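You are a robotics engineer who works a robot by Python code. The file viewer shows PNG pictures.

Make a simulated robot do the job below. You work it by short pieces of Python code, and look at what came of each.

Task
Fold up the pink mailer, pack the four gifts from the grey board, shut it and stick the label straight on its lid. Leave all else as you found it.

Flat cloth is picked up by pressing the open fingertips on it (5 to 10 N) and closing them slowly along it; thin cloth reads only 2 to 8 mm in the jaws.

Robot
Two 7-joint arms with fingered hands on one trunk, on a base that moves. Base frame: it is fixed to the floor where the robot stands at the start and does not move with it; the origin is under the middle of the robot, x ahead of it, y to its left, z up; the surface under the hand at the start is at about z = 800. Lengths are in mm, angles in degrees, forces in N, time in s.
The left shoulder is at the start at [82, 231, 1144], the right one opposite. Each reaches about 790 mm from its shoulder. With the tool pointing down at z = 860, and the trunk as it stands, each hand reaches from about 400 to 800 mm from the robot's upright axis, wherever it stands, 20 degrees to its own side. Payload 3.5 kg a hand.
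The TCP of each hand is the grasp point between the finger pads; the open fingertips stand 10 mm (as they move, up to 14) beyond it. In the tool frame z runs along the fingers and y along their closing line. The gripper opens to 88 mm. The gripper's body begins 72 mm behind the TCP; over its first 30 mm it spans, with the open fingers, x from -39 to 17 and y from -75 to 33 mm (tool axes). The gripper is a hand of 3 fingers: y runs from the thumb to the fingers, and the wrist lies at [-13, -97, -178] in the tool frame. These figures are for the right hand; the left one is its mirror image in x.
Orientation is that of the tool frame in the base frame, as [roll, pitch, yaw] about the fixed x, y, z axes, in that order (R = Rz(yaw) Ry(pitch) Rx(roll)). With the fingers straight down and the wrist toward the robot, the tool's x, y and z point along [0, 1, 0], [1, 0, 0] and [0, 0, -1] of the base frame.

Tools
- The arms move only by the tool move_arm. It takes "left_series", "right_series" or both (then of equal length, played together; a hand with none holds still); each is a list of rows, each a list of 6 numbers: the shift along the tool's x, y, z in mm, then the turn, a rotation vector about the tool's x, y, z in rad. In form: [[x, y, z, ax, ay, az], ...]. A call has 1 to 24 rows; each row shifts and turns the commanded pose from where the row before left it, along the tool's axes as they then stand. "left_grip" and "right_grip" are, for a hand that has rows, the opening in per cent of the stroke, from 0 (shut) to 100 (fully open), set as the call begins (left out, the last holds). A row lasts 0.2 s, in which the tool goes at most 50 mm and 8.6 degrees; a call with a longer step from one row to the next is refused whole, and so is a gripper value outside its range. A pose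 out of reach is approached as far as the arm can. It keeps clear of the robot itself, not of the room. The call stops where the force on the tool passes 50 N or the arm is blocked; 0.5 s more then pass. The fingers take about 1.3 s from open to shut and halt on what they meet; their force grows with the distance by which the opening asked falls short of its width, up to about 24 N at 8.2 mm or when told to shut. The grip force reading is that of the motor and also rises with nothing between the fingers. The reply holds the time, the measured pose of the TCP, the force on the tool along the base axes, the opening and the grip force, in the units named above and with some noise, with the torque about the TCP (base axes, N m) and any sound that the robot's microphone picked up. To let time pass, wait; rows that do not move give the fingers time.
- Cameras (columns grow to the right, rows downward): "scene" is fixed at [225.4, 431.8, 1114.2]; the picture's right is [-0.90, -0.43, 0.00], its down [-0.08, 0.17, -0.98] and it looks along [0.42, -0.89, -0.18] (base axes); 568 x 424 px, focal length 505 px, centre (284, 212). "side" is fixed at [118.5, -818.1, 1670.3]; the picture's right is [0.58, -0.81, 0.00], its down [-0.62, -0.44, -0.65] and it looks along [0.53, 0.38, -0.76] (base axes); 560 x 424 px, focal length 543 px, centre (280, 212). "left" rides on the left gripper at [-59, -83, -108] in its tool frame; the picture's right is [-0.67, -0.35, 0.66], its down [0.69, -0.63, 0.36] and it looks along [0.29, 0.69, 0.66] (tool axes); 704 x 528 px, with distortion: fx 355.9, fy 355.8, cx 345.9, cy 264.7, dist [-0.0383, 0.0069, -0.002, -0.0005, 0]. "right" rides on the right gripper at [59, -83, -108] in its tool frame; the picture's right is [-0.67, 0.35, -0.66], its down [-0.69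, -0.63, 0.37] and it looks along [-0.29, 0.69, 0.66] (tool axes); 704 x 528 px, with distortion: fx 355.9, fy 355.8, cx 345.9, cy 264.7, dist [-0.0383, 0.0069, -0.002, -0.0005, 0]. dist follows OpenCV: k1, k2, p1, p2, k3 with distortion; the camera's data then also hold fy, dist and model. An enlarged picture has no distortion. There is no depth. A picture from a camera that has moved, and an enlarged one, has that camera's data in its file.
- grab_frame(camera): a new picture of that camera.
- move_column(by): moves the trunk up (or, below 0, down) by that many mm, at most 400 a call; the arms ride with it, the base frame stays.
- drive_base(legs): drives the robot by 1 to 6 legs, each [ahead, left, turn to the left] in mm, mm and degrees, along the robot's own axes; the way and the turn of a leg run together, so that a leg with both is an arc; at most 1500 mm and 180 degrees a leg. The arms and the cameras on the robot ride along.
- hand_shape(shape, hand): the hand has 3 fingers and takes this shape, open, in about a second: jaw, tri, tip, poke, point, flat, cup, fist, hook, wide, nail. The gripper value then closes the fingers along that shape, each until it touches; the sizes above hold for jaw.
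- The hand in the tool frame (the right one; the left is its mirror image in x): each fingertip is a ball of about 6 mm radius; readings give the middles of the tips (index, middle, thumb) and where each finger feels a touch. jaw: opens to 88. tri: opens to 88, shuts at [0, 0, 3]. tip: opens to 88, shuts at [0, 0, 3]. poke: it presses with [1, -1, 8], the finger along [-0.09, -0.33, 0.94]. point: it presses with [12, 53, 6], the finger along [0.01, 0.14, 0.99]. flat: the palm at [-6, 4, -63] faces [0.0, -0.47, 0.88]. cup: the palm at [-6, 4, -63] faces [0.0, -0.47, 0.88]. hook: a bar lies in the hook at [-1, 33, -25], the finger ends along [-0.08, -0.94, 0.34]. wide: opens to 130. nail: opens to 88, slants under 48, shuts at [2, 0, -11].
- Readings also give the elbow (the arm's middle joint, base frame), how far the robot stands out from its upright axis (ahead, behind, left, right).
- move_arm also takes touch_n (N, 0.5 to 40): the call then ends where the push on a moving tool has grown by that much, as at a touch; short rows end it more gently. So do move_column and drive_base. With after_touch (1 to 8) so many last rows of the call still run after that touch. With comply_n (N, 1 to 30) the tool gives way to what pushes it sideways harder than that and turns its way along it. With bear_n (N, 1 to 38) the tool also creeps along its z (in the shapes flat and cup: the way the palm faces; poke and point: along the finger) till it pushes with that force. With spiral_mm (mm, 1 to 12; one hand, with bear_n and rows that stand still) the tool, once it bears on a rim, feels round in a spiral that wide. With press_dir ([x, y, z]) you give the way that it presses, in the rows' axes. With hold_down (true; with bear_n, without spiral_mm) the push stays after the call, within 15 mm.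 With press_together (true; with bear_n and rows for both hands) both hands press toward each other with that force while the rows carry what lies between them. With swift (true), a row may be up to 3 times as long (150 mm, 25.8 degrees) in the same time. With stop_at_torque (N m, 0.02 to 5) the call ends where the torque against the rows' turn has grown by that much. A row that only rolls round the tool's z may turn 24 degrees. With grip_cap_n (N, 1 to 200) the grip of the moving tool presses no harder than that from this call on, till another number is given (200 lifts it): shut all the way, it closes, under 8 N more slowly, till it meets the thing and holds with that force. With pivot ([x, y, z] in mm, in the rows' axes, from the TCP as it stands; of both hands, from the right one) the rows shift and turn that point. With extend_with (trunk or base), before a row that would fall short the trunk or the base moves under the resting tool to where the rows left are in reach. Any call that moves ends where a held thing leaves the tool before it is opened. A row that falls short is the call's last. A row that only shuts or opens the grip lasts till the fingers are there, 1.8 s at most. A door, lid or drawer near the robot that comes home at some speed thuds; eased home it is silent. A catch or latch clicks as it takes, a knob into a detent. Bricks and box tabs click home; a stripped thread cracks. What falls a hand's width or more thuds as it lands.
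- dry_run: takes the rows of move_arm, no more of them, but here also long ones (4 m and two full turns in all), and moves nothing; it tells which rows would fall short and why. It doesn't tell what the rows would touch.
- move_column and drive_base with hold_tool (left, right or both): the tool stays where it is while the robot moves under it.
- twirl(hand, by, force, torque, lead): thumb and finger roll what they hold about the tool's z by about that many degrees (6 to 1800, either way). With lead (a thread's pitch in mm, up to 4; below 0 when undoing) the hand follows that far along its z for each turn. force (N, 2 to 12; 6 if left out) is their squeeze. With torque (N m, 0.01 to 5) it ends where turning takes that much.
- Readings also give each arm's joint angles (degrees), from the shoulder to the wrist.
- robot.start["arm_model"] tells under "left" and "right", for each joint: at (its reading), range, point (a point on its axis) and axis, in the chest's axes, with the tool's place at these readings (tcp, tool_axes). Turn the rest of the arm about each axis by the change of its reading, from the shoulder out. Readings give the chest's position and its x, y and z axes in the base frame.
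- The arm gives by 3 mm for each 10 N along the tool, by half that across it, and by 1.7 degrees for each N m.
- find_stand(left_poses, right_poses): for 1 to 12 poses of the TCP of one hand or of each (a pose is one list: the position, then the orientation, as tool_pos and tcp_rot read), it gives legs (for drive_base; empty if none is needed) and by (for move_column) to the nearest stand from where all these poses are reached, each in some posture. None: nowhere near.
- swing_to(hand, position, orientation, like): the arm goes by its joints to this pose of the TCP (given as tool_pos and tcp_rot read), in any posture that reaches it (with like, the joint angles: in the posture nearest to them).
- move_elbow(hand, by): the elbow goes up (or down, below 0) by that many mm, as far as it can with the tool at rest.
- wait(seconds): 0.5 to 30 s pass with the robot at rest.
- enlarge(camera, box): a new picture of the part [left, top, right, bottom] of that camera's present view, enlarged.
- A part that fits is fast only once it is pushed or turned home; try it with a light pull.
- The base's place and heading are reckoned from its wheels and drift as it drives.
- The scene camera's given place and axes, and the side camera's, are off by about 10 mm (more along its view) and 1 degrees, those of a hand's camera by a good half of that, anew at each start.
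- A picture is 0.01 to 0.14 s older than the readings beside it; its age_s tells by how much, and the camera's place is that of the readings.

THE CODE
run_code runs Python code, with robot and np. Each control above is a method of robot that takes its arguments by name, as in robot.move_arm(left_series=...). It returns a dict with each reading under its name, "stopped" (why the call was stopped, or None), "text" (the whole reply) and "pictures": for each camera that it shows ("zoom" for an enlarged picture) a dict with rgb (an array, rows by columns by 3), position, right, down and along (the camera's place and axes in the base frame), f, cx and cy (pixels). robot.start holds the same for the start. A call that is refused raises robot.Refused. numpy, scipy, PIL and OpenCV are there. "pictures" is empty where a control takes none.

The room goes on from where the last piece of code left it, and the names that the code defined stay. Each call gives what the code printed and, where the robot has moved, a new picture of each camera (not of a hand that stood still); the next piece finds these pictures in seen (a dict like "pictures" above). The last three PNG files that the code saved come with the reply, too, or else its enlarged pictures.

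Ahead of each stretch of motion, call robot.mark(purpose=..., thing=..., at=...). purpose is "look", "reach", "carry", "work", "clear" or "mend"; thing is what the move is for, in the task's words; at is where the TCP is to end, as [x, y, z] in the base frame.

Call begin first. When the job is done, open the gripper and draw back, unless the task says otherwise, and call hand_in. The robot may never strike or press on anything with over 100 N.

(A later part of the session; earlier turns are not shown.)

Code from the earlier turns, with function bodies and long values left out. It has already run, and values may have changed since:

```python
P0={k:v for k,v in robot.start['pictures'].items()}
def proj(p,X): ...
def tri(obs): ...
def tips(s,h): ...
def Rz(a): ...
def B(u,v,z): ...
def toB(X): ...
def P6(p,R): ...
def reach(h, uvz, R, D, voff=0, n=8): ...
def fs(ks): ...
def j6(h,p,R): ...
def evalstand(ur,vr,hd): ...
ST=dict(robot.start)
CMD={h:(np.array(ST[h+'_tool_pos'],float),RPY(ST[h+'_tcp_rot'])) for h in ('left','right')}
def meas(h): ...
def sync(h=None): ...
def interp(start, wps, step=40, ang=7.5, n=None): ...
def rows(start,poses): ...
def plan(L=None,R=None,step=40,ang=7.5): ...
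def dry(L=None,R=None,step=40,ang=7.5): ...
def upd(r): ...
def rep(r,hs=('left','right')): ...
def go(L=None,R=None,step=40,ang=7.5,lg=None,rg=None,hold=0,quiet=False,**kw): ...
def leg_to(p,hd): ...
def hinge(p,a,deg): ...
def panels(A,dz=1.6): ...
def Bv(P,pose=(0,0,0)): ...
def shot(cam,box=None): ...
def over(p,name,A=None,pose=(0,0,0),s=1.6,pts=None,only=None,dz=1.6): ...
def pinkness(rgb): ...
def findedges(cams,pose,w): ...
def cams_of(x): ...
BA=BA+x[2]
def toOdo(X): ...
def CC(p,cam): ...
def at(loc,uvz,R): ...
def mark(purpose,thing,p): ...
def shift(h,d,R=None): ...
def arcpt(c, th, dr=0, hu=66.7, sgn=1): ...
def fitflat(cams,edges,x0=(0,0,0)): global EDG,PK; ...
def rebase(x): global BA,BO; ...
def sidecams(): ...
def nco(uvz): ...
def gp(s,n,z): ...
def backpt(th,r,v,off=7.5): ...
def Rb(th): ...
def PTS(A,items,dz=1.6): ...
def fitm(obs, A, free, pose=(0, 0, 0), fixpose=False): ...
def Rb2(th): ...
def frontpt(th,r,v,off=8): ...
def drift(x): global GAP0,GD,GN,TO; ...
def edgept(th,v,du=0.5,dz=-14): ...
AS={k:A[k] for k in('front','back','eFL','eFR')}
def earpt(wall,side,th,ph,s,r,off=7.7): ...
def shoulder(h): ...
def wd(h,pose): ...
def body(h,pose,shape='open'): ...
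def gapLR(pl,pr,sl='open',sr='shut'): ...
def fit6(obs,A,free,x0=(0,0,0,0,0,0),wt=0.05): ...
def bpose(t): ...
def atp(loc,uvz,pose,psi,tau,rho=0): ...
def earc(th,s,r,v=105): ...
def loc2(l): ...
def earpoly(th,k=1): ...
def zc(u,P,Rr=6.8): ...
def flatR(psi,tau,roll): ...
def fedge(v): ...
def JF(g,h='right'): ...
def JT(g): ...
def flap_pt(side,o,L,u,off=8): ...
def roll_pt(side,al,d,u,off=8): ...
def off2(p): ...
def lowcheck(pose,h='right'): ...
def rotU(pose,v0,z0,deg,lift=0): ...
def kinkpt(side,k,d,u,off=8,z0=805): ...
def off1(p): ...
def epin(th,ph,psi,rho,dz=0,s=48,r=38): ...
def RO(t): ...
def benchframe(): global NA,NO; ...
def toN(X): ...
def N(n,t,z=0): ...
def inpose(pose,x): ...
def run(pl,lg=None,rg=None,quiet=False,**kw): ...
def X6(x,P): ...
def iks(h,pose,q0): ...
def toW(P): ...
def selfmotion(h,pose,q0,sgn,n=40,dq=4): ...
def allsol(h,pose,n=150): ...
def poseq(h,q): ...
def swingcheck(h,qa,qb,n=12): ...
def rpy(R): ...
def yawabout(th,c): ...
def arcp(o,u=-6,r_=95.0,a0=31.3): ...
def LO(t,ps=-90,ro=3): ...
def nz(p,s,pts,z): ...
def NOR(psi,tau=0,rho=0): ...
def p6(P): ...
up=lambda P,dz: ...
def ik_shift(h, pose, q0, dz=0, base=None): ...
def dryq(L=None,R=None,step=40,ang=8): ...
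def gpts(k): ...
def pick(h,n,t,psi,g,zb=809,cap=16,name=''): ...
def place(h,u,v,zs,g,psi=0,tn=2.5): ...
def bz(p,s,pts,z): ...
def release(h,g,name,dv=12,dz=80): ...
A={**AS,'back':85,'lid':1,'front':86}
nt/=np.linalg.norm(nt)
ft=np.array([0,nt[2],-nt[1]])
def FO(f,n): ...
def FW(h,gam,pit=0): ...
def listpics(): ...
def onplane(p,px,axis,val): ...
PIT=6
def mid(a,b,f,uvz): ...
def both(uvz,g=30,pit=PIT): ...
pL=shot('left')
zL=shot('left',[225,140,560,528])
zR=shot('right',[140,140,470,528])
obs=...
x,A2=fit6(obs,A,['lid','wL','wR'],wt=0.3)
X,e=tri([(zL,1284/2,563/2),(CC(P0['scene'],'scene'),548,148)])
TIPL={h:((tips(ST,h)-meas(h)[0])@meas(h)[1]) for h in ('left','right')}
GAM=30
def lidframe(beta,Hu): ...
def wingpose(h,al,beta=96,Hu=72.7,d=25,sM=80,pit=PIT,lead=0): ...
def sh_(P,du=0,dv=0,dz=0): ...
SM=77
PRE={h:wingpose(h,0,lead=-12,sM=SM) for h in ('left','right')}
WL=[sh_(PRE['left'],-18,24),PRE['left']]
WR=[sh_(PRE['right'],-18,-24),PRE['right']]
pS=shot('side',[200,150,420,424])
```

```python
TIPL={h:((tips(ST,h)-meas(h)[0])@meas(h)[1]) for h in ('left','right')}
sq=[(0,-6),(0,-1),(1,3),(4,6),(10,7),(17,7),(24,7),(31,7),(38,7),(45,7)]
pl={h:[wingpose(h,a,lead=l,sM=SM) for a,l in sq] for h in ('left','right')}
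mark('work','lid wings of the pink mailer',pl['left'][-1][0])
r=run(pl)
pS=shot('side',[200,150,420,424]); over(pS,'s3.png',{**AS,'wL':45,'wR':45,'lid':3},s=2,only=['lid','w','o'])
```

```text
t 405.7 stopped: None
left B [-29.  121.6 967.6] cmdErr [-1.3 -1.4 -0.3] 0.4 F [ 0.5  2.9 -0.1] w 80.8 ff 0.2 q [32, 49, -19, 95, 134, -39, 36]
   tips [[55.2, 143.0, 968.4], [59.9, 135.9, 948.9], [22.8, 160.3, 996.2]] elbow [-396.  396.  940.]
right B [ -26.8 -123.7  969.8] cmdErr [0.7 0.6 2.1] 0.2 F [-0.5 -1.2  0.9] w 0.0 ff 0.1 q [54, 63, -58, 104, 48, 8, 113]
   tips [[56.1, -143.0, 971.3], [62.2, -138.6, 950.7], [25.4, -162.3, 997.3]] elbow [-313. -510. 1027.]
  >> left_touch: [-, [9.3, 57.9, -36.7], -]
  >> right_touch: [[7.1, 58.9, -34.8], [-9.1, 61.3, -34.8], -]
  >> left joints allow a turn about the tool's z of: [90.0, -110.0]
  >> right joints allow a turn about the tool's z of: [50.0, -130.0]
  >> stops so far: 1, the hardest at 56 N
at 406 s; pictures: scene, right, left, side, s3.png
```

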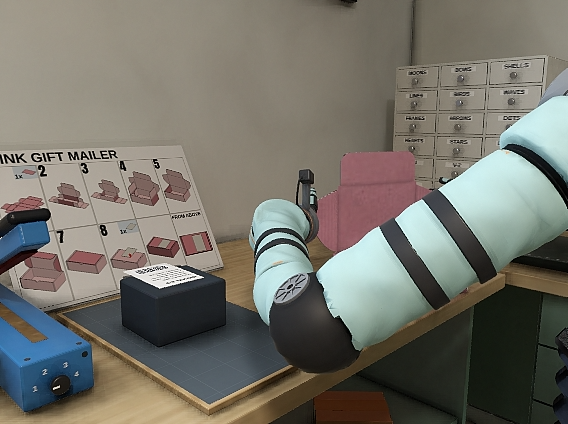

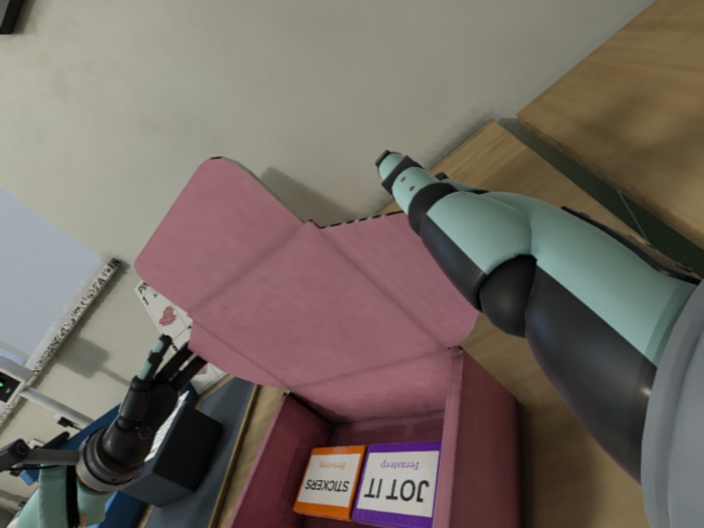

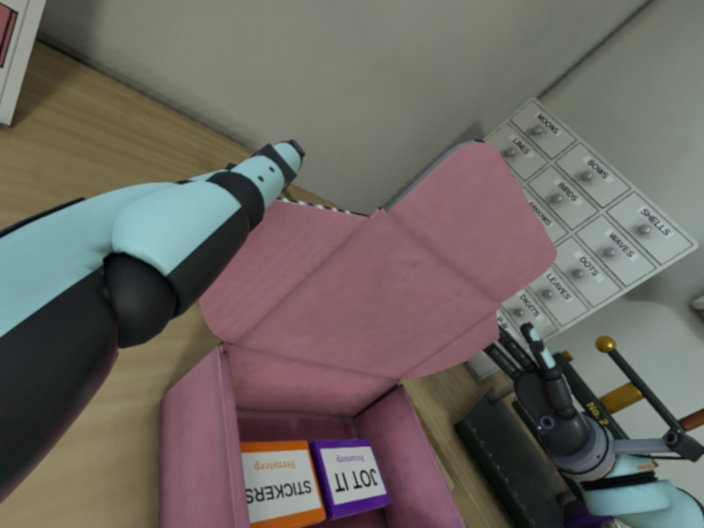

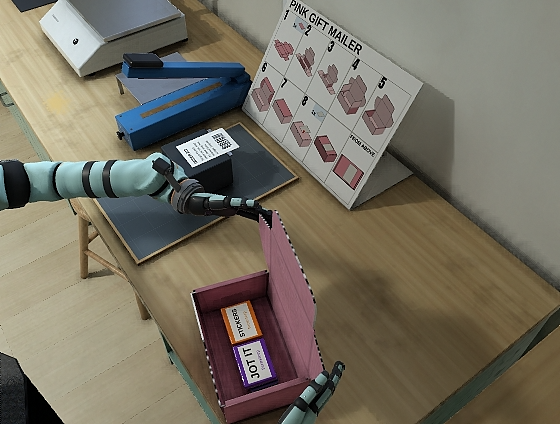

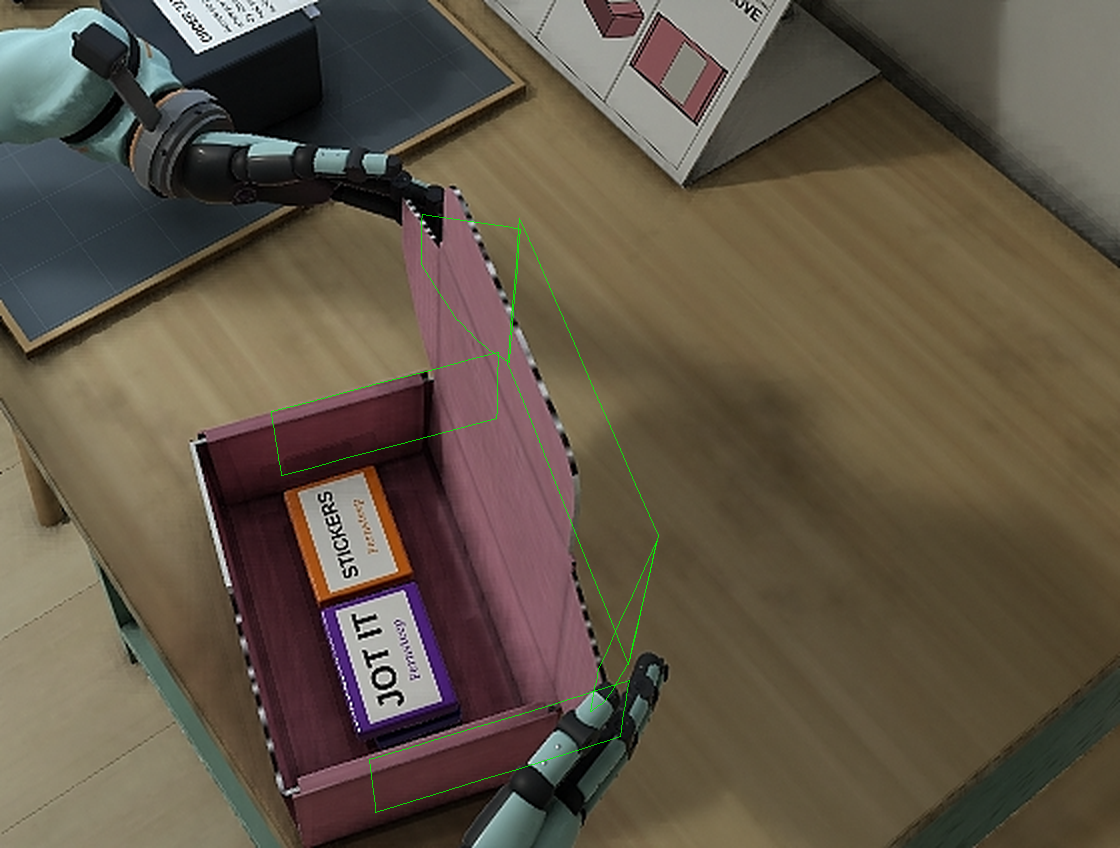

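```python
zL=shot('left',[150,120,570,528]); zR=shot('right',[120,120,540,528]); pS=shot('side',[170,180,400,424])
over(zL,'s1.png',None,s=2); over(zR,'s2.png',None,s=2); over(pS,'s3.png',None,s=2.2)
for h in ('left','right'):
    p_,R_=meas(h); T_=((tips(ST,h)-p_)@R_); print(h,T_.round(1).tolist(),(T_@ft).round(1),(T_@nt).round(1))
```

```text
left [[-10.0, 83.0, -23.8], [8.9, 89.9, -17.0], [-34.2, 47.2, -40.0]] [62.  71.3 22.8] [-60.1 -57.3 -57.5]
right [[10.1, 81.7, -21.7], [-9.7, 90.0, -17.5], [32.7, 47.9, -40.0]] [61.8 71.1 23.4] [-57.6 -57.8 -57.8]
at 406 s; pictures: s1.png, s2.png, s3.png
```

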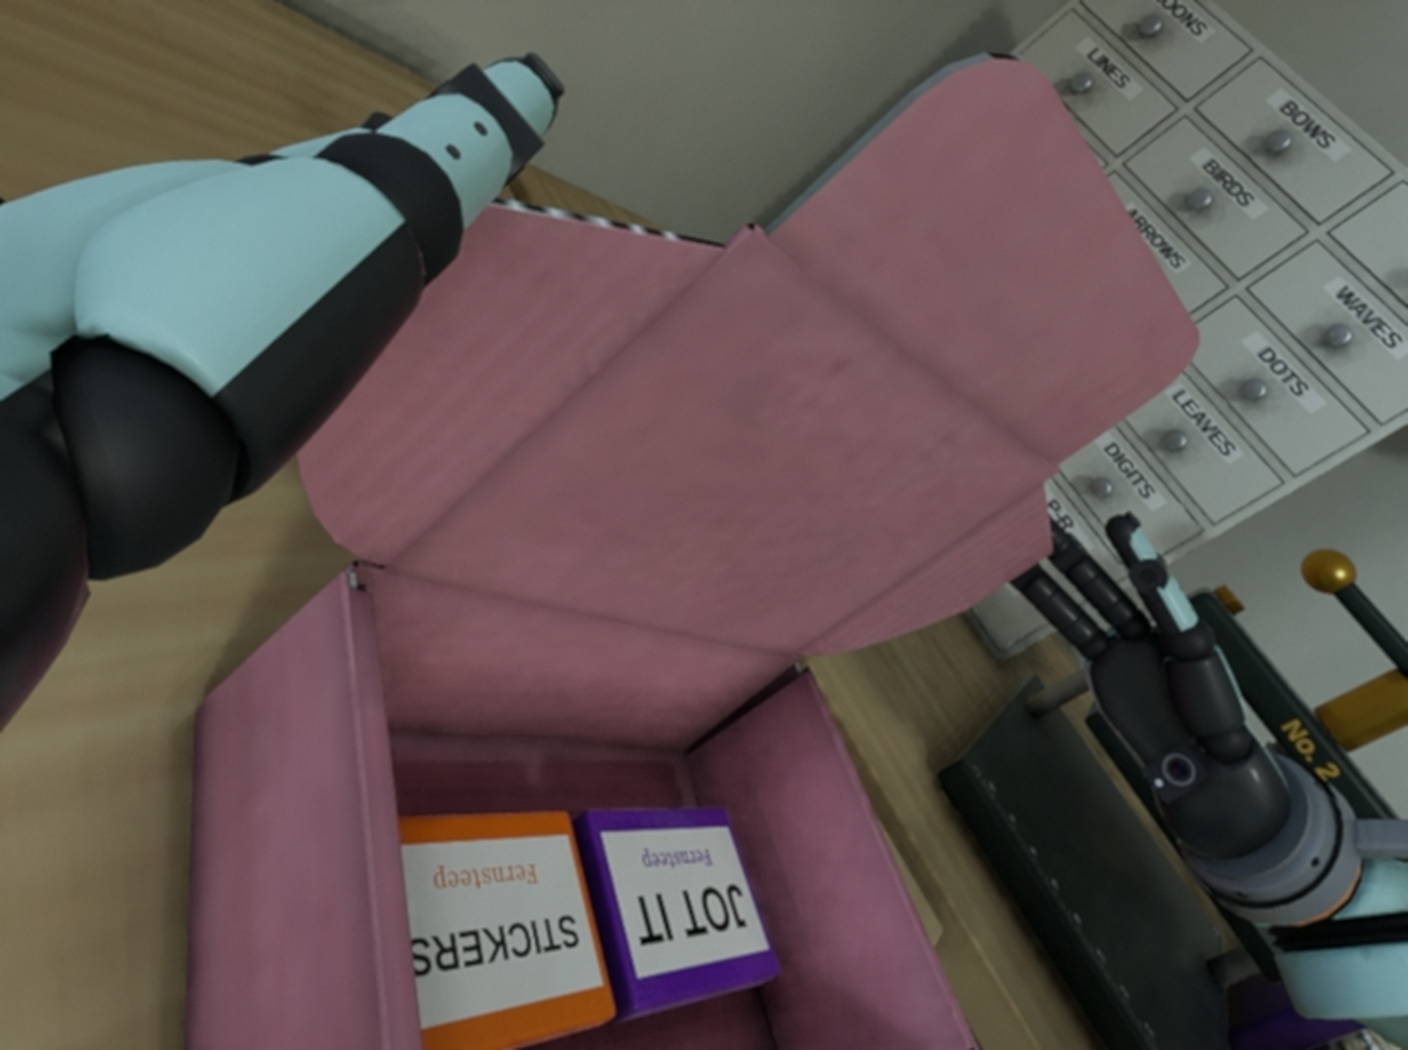

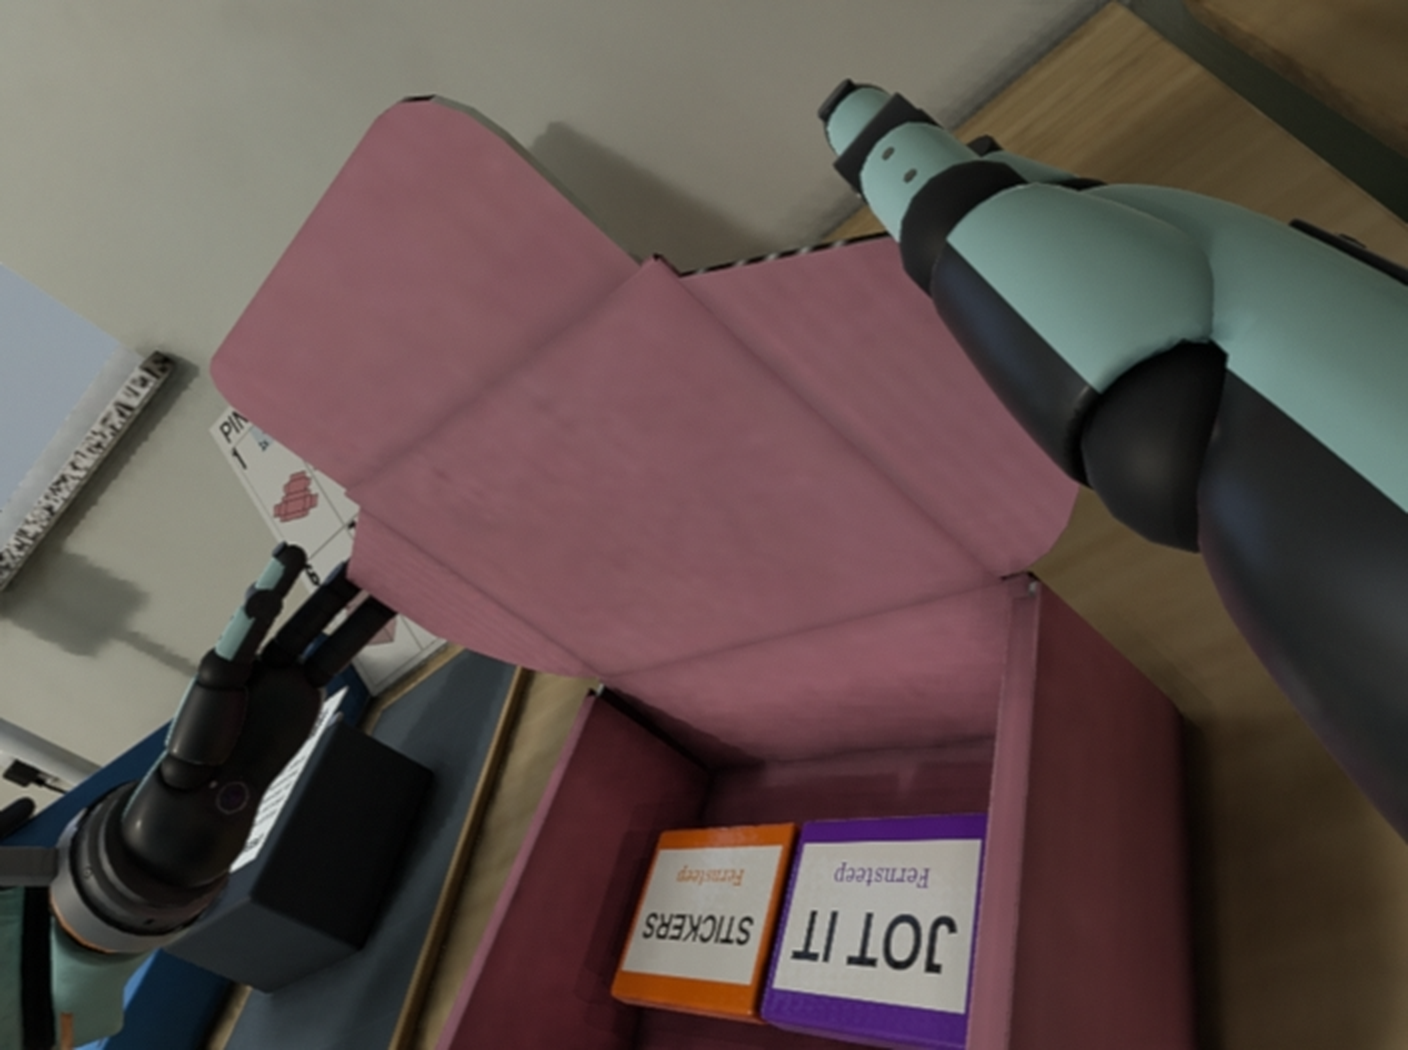

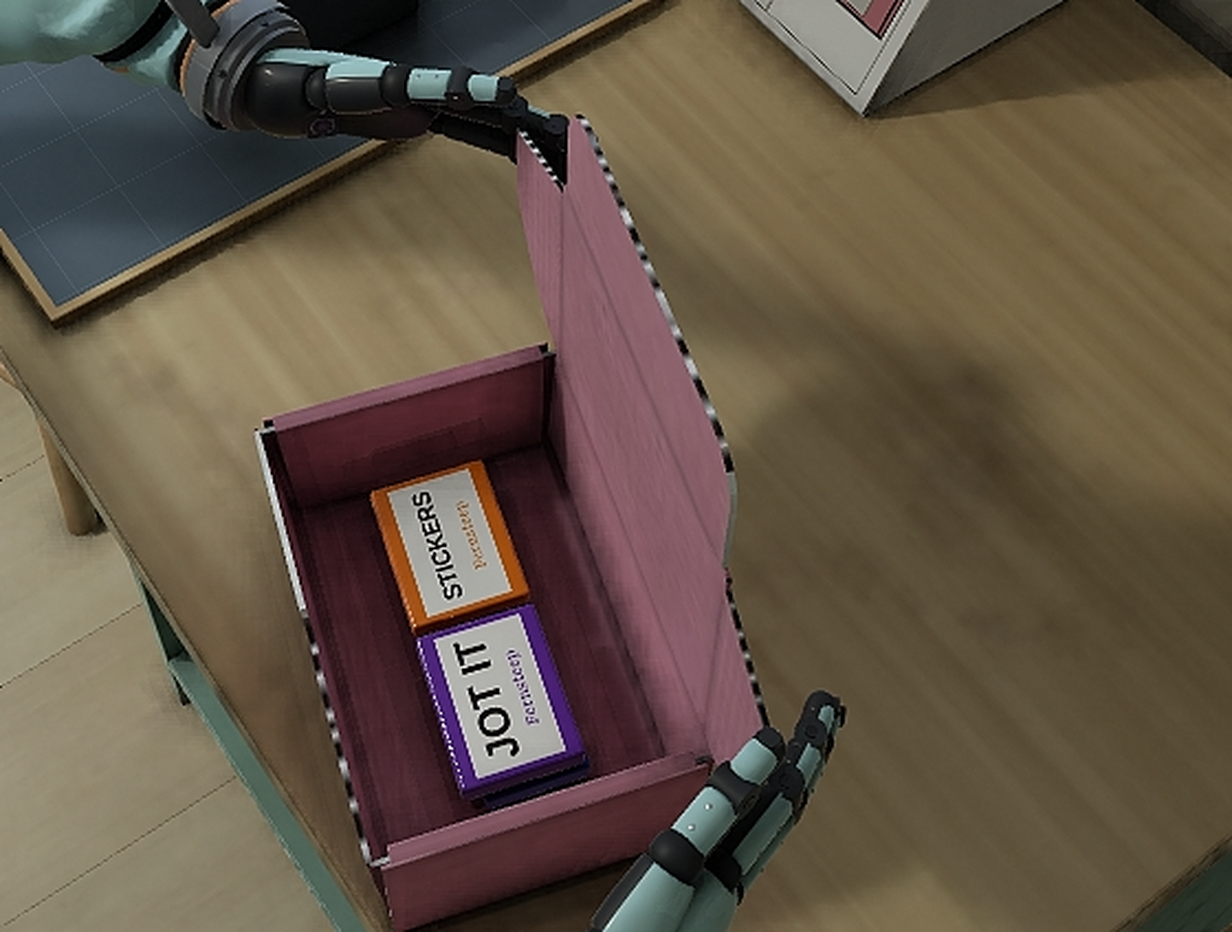

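```python
obs=[(zL,2,[(('lid',265,98),(752,231)),(('wR',236.7,-157),(1052,553)),(('wR',192.6,-157),(968,606)),(('lid',265,-98),(1058,466)),(('lid',137,98),(385,567)),(('lid',137,-98),(800,657)),(('oL',68,177.3,-1),(343,571)),(('oR',68,-177.3,-1),(808,671))]),
     (zR,2,[(('lid',265,-98),(656,260)),(('wL',236.7,157),(348,582)),(('lid',265,98),(346,489)),(('lid',137,-98),(1000,577)),(('lid',137,98),(600,677)),(('oL',68,177.3,-1),(592,692)),(('oR',68,-177.3,-1),(1040,585))]),
     (pS,2.2,[(('wL',236.7,157),(518,133)),(('oL',-68,177.3,-1),(263,421)),(('oL',68,177.3,-1),(543,345)),(('oR',-68,-177.3,-1),(383,868)),(('oR',68,-177.3,-1),(712,770)),(('lid',265,-98),(724,568))])]
x,A2=fit6(obs,AS,['back','lid','wL','wR'],x0=(-45,0,0,0,0,0),wt=0.3)
print('box corners bench',[toN(Bv([a,b,800],x[:3])).round(0).tolist() for a,b in ((-68,110),(-68,-110),(68,-110),(68,110))])
print('bench edge',nz(pS,2.2,[(0,378),(200,655),(380,925)],800).round(0))
over(pS,'s3.png',A2,pose=x[:3],s=2.2,only=['lid','w','o','tuck'])
```

```text
pose [-39.61, -0.46, 1.02, 0.0, -1.67, -1.94] {'back': 84.8, 'lid': 1.8, 'wL': 4.1, 'wR': 1.8} res [2.0, 2.1, 0.2, 2.2, 0.9, 1.4, 1.3, 2.4, 1.3, 0.4, 2.9, 1.1, 2.8, 1.2, 0.7, 3.7, 0.4, 3.6, 0.6, 4.2, 2.5]
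box corners bench [[555.0, -226.0, 800.0], [490.0, -437.0, 800.0], [620.0, -477.0, 800.0], [685.0, -267.0, 800.0]]
bench edge [[ 473.  -84.  800.]
 [ 482. -277.  800.]
 [ 484. -430.  800.]]
at 406 s; pictures: s3.png
```

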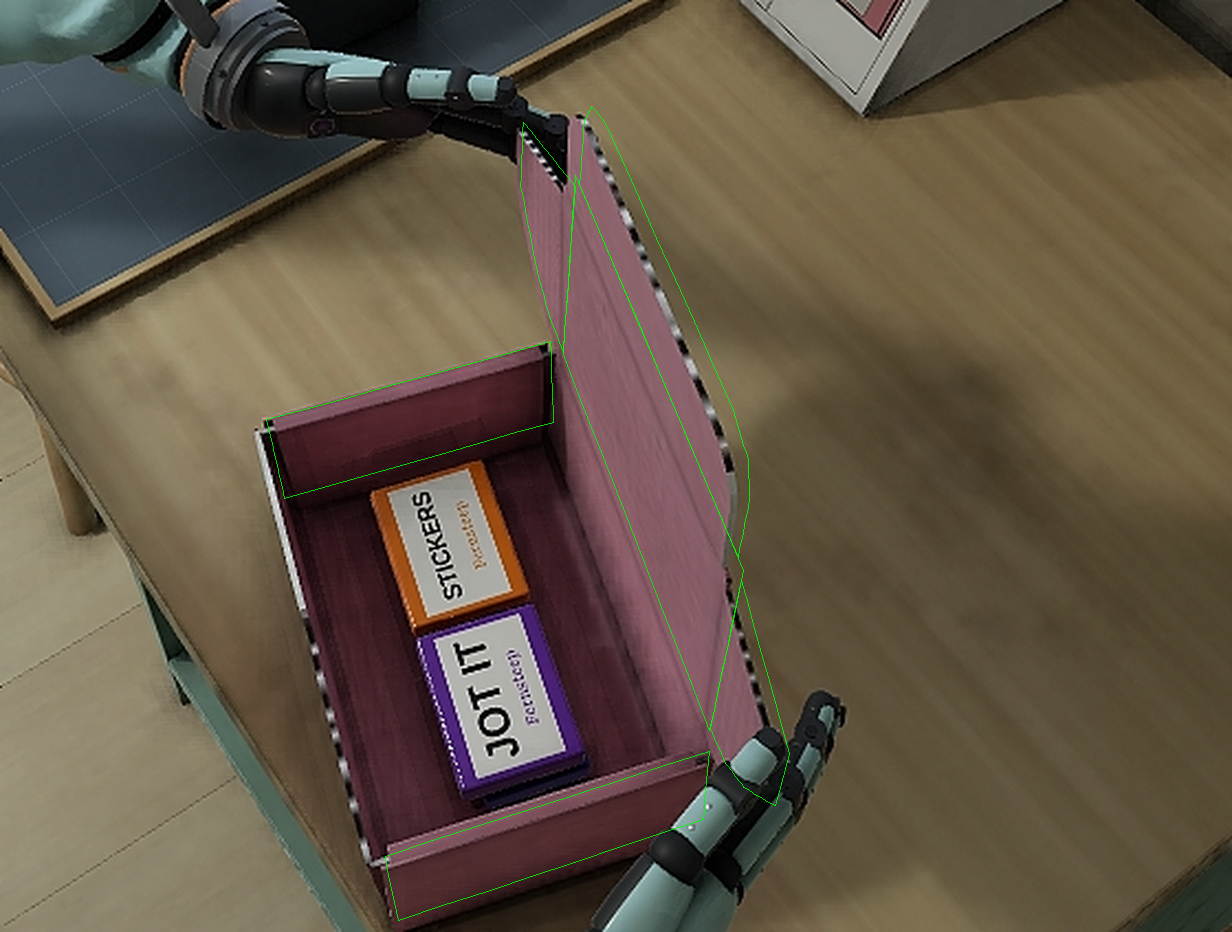

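```python
CT={'left':np.array([9.3,57.9,-36.7]),'right':np.array([-9.1,61.3,-34.8])}
CP={h:toB(CMD[h][0]+CMD[h][1]@CT[h]) for h in CT}; print(CP)
SG={'left':1,'right':-1}
def cpose(h,g,du=0,dv=0,dz=0,pit=PIT): return at(CT[h],CP[h]+[du,-SG[h]*dv,dz],FW(h,g,pit))
sq=[(26,0,0),(21,0,0.1),(16,-0.2,0.2),(11,-0.4,0.4),(7,-0.7,0.7),(7,-1.3,1.8),(7,-1.9,2.9),(7,-2.5,4),(7,-3,5)]
pl={h:[cpose(h,*s) for s in sq] for h in CT}
run({h:list(v) for h,v in pl.items()},dry=True)
```

```text
{'left': array([ 30. , 157.8, 952.5]), 'right': array([  33.7, -157.1,  952.1])}
9 every row is in reach
left fingertips at the last pose, as now bent (base frame): [[600.0, -477.0, 968.0], [603.0, -482.0, 948.0], [574.0, -451.0, 996.0]]
right fingertips at the last pose, as now bent (base frame): [[419.0, -707.0, 971.0], [425.0, -710.0, 951.0], [388.0, -689.0, 997.0]]
at 406 s; pictures: scene, side
```

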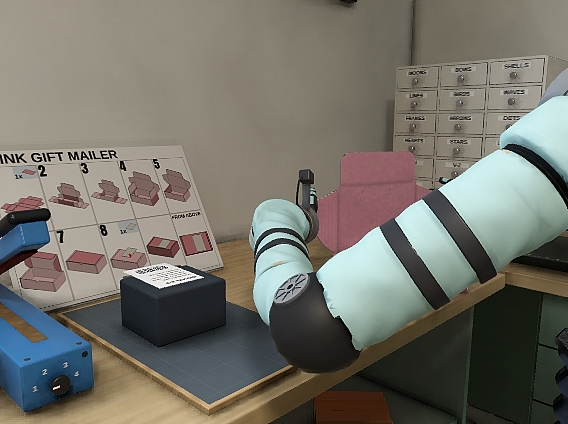

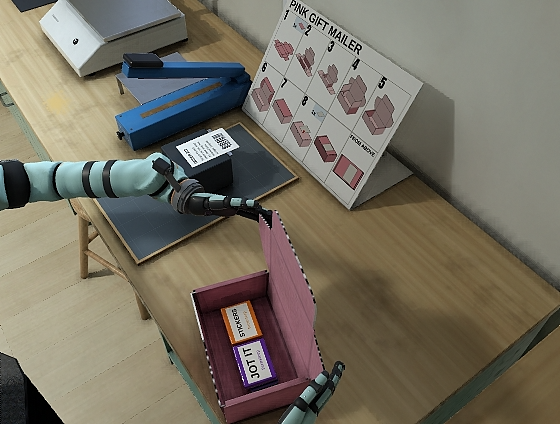

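```python
mark('work','lid wings of the pink mailer',pl['left'][-1][0])
r=run({h:v+[v[-1]]*2 for h,v in pl.items()})
pS=shot('side',[170,180,400,424]); over(pS,'s3.png',None,s=2.2)
```

```text
t 408.6 stopped: None
left B [-13.1  99.3 966.5] cmdErr [-0.5  1.6  0.5] 0.6 F [-0.9  5.8 -0.4] w 80.8 ff 0.1 q [60, 71, -71, 112, 127, 31, 28]
   tips [[54.3, 148.6, 970.2], [62.7, 147.4, 949.8], [19.4, 154.1, 997.3]] elbow [-348.  432. 1069.]
right B [-13.2 -98.5 968.5] cmdErr [-0.4 -1.   2.7] 0.8 F [ 0.6 -7.   2.9] w 0.0 ff 0.1 q [28, 25, -21, 113, 26, -39, 119]
   tips [[56.1, -148.4, 973.5], [63.0, -145.5, 952.5], [19.7, -153.0, 998.7]] elbow [-381. -393.  864.]
  >> left_touch: [[-9.1, 54.7, -40.2], [8.6, 55.6, -39.4], -]
  >> right_touch: [[7.3, 55.8, -39.5], [-8.6, 57.4, -38.9], -]
  >> left joints allow a turn about the tool's z of: [360.0, -120.0]
  >> right joints allow a turn about the tool's z of: [70.0, -320.0]
  >> stops so far: 1, the hardest at 56 N
at 409 s; pictures: scene, right, left, side, s3.png
```

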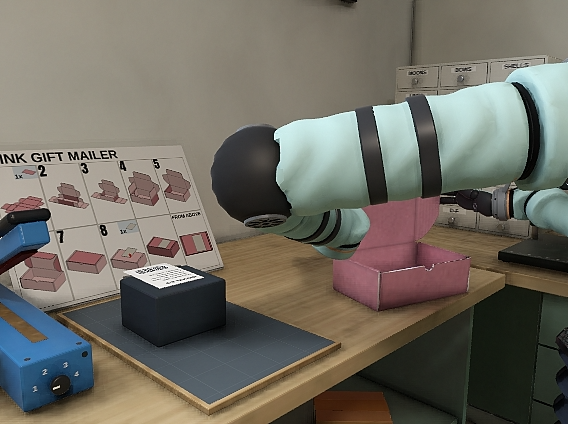

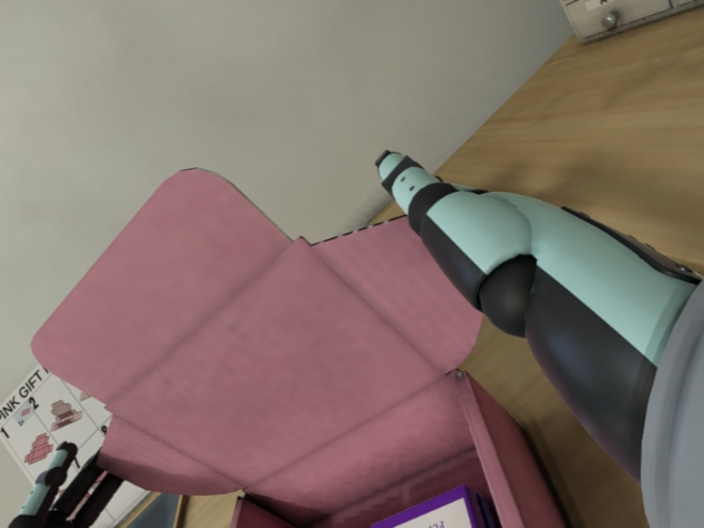

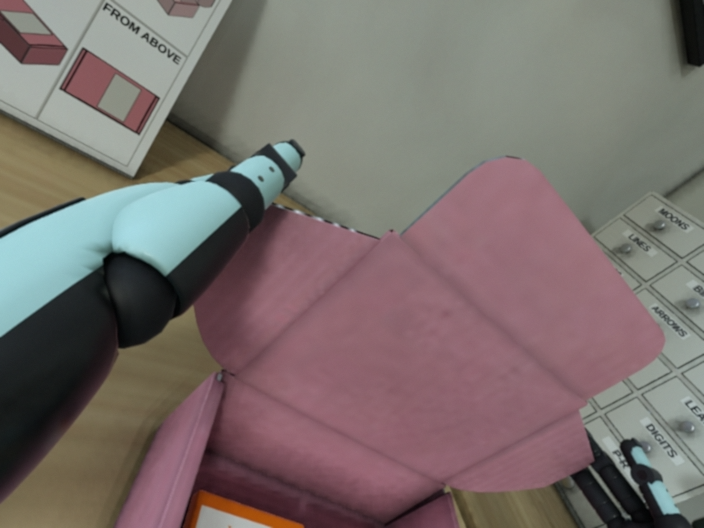

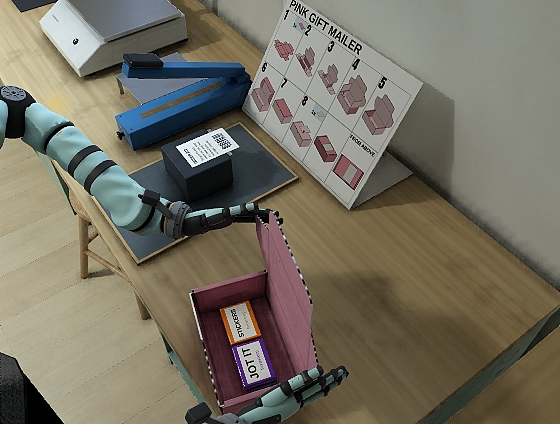

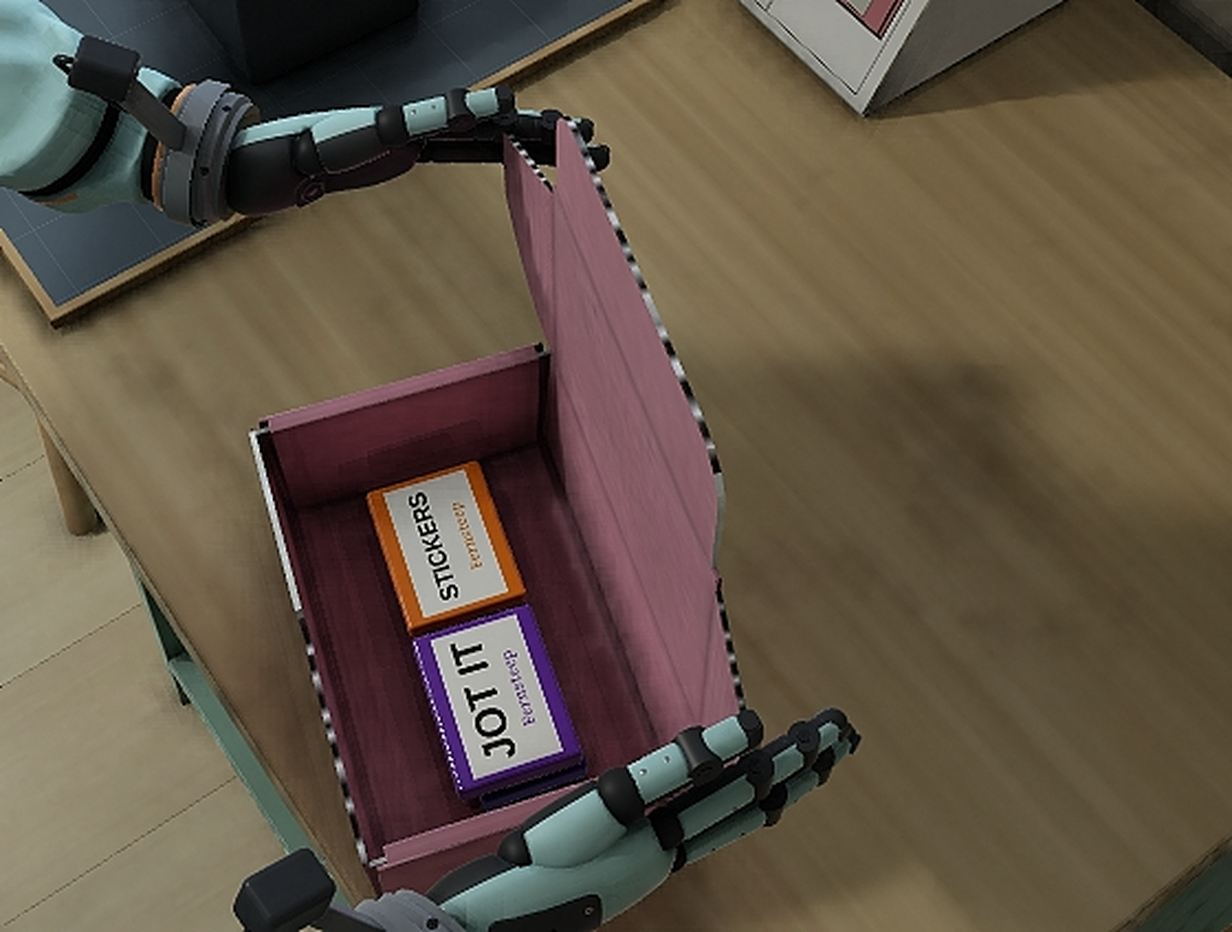

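```python
print('elbow N',toN(ST['right_elbow']).round(0))
S=allsol('right',CMD['right'],120)
```

```text
elbow N [ 141. -617.  864.]
   [ 42.  47. -45. 113.  -2. -37. 170.] [ 170. -707.  949.]
   [  51.   54.  -57.  114.  -11.  -41. -170.] [ 188. -726.  993.]
   [  60.   57.  -69.  114.  -15.  -45. -155.] [ 204. -734. 1030.]
   [  86.   59. -101.  114.  -19.  -59. -125.] [ 249. -724. 1121.]
   [ 110.   49. -132.  113.  -13.  -75.  -96.] [ 298. -666. 1202.]
   [ 118.   40. -145.  113.   -7.  -84.  -81.] [ 320. -619. 1231.]
   [ 24.   5.  -6. 112.  42. -48.  89.] [ 142. -525.  832.]
   [ 27.  19. -16. 112.  32. -41. 108.] [ 141. -590.  849.]
   [ 26. -21.  14. 112.  51. -66.  62.] [ 167. -400.  850.]
   [ 29.  27. -22. 112.  24. -38. 122.] [ 145. -626.  867.]
   [ 35.  39. -34. 113.   9. -36. 148.] [ 156. -677.  909.]
   [ 42.  47. -45. 113. 159.  37. -29.] [ 170. -706.  948.]
   [ 49.  52. -54. 113. 150.  40. -15.] [ 184. -723.  983.]
   [ 58.  57. -66. 114. 143.  44.  -2.] [ 199. -733. 1020.]
   [ 81.  60. -95. 114. 131.  56.  20.] [ 239. -729. 1103.]
   [  92.   58. -109.  114.  128.   62.   28.] [ 259. -715. 1140.]
   [ 104.   53. -125.  113.  125.   71.   37.] [ 285. -686. 1183.]
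at 409 s; pictures: none, as the robot has not moved
```

```python
sq=[(7,-3.3,6.5),(7,-3.6,8),(7,-4,9.5),(7,-4.3,11),(7,-4.6,12.5),(7,-5,14)]
pl={h:[cpose(h,*s) for s in sq] for h in CT}
mark('work','lid wings of the pink mailer',pl['left'][-1][0])
r=run({h:v+[v[-1]]*2 for h,v in pl.items()}); print('elbowN',toN(ST['right_elbow']).round(0))
pS=shot('side',[170,180,400,424]); over(pS,'s3.png',None,s=2.2)
```

```text
t 410.7 stopped: None
left B [-15.7  90.7 965.9] cmdErr [-1.1  2.  -0.1] 0.4 F [-0.4  3.2  0.5] w 0.1 ff 0.0 q [61, 70, -72, 113, 128, 33, 26]
   tips [[51.8, 135.9, 967.7], [60.2, 138.6, 949.3], [16.9, 145.3, 996.8]] elbow [-344.  432. 1071.]
right B [-12.2 -88.  967.9] cmdErr [2.6 0.5 2.1] 0.5 F [ 0.5 -3.   1.7] w 80.9 ff 0.0 q [29, 23, -21, 113, 25, -40, 119]
   tips [[56.0, -135.7, 971.4], [64.2, -134.6, 951.6], [21.0, -142.5, 997.8]] elbow [-377. -382.  864.]
  >> left_touch: [[-9.0, 47.3, -36.6], -, -]
  >> right_touch: [[9.9, 53.2, -40.7], -, -]
  >> left joints allow a turn about the tool's z of: [360.0, -120.0]
  >> right joints allow a turn about the tool's z of: [70.0, -320.0]
  >> stops so far: 1, the hardest at 56 N
elbowN [ 147. -609.  864.]
at 411 s; pictures: scene, right, left, side, s3.png
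```

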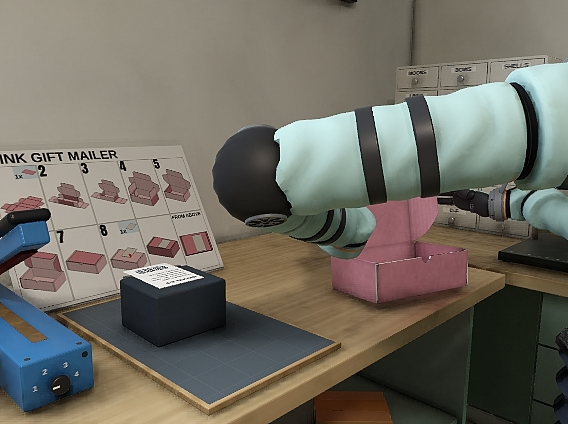

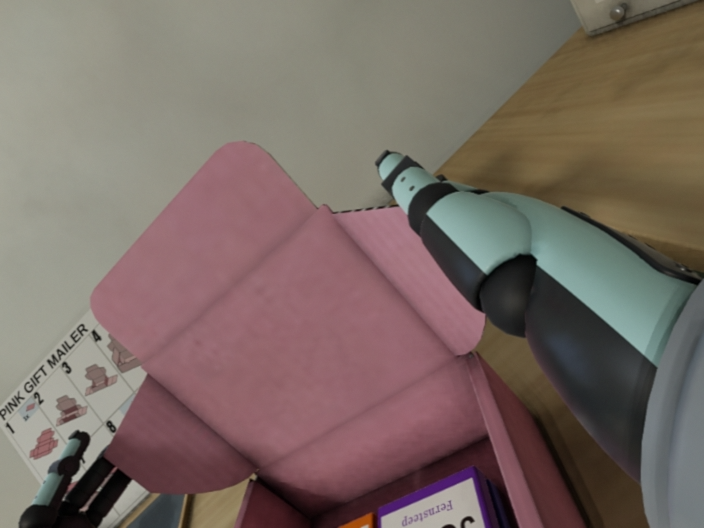

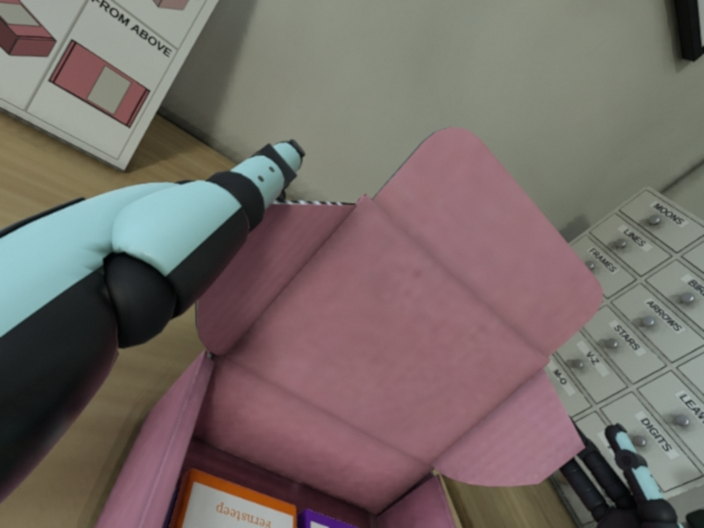

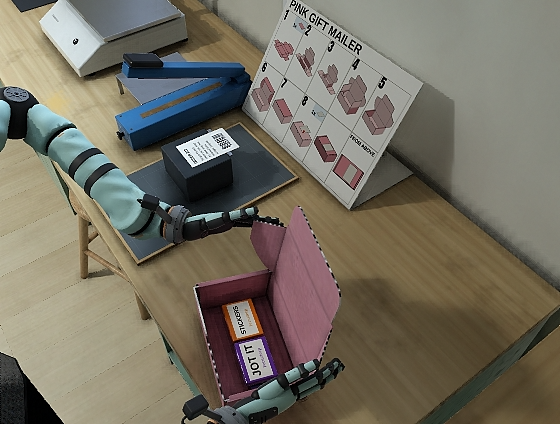

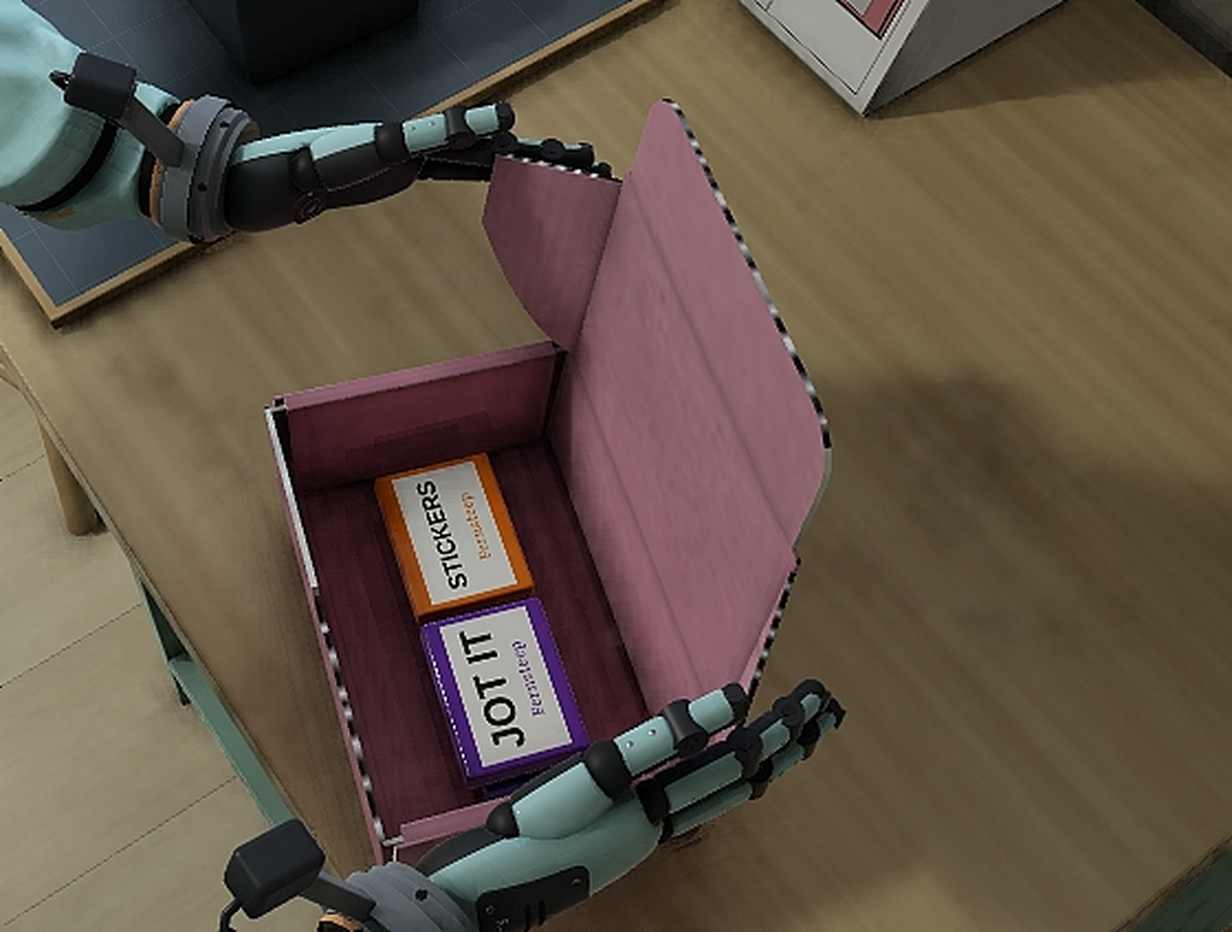

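```python
pL=shot('left'); pR=shot('right'); pC=shot('scene',[310,170,490,320])
over(pL,'s1.png',None,s=2); over(pR,'s2.png',None,s=2); over(pC,'s3.png',None,s=2)
```

```text
at 411 s; pictures: s1.png, s2.png, s3.png
```

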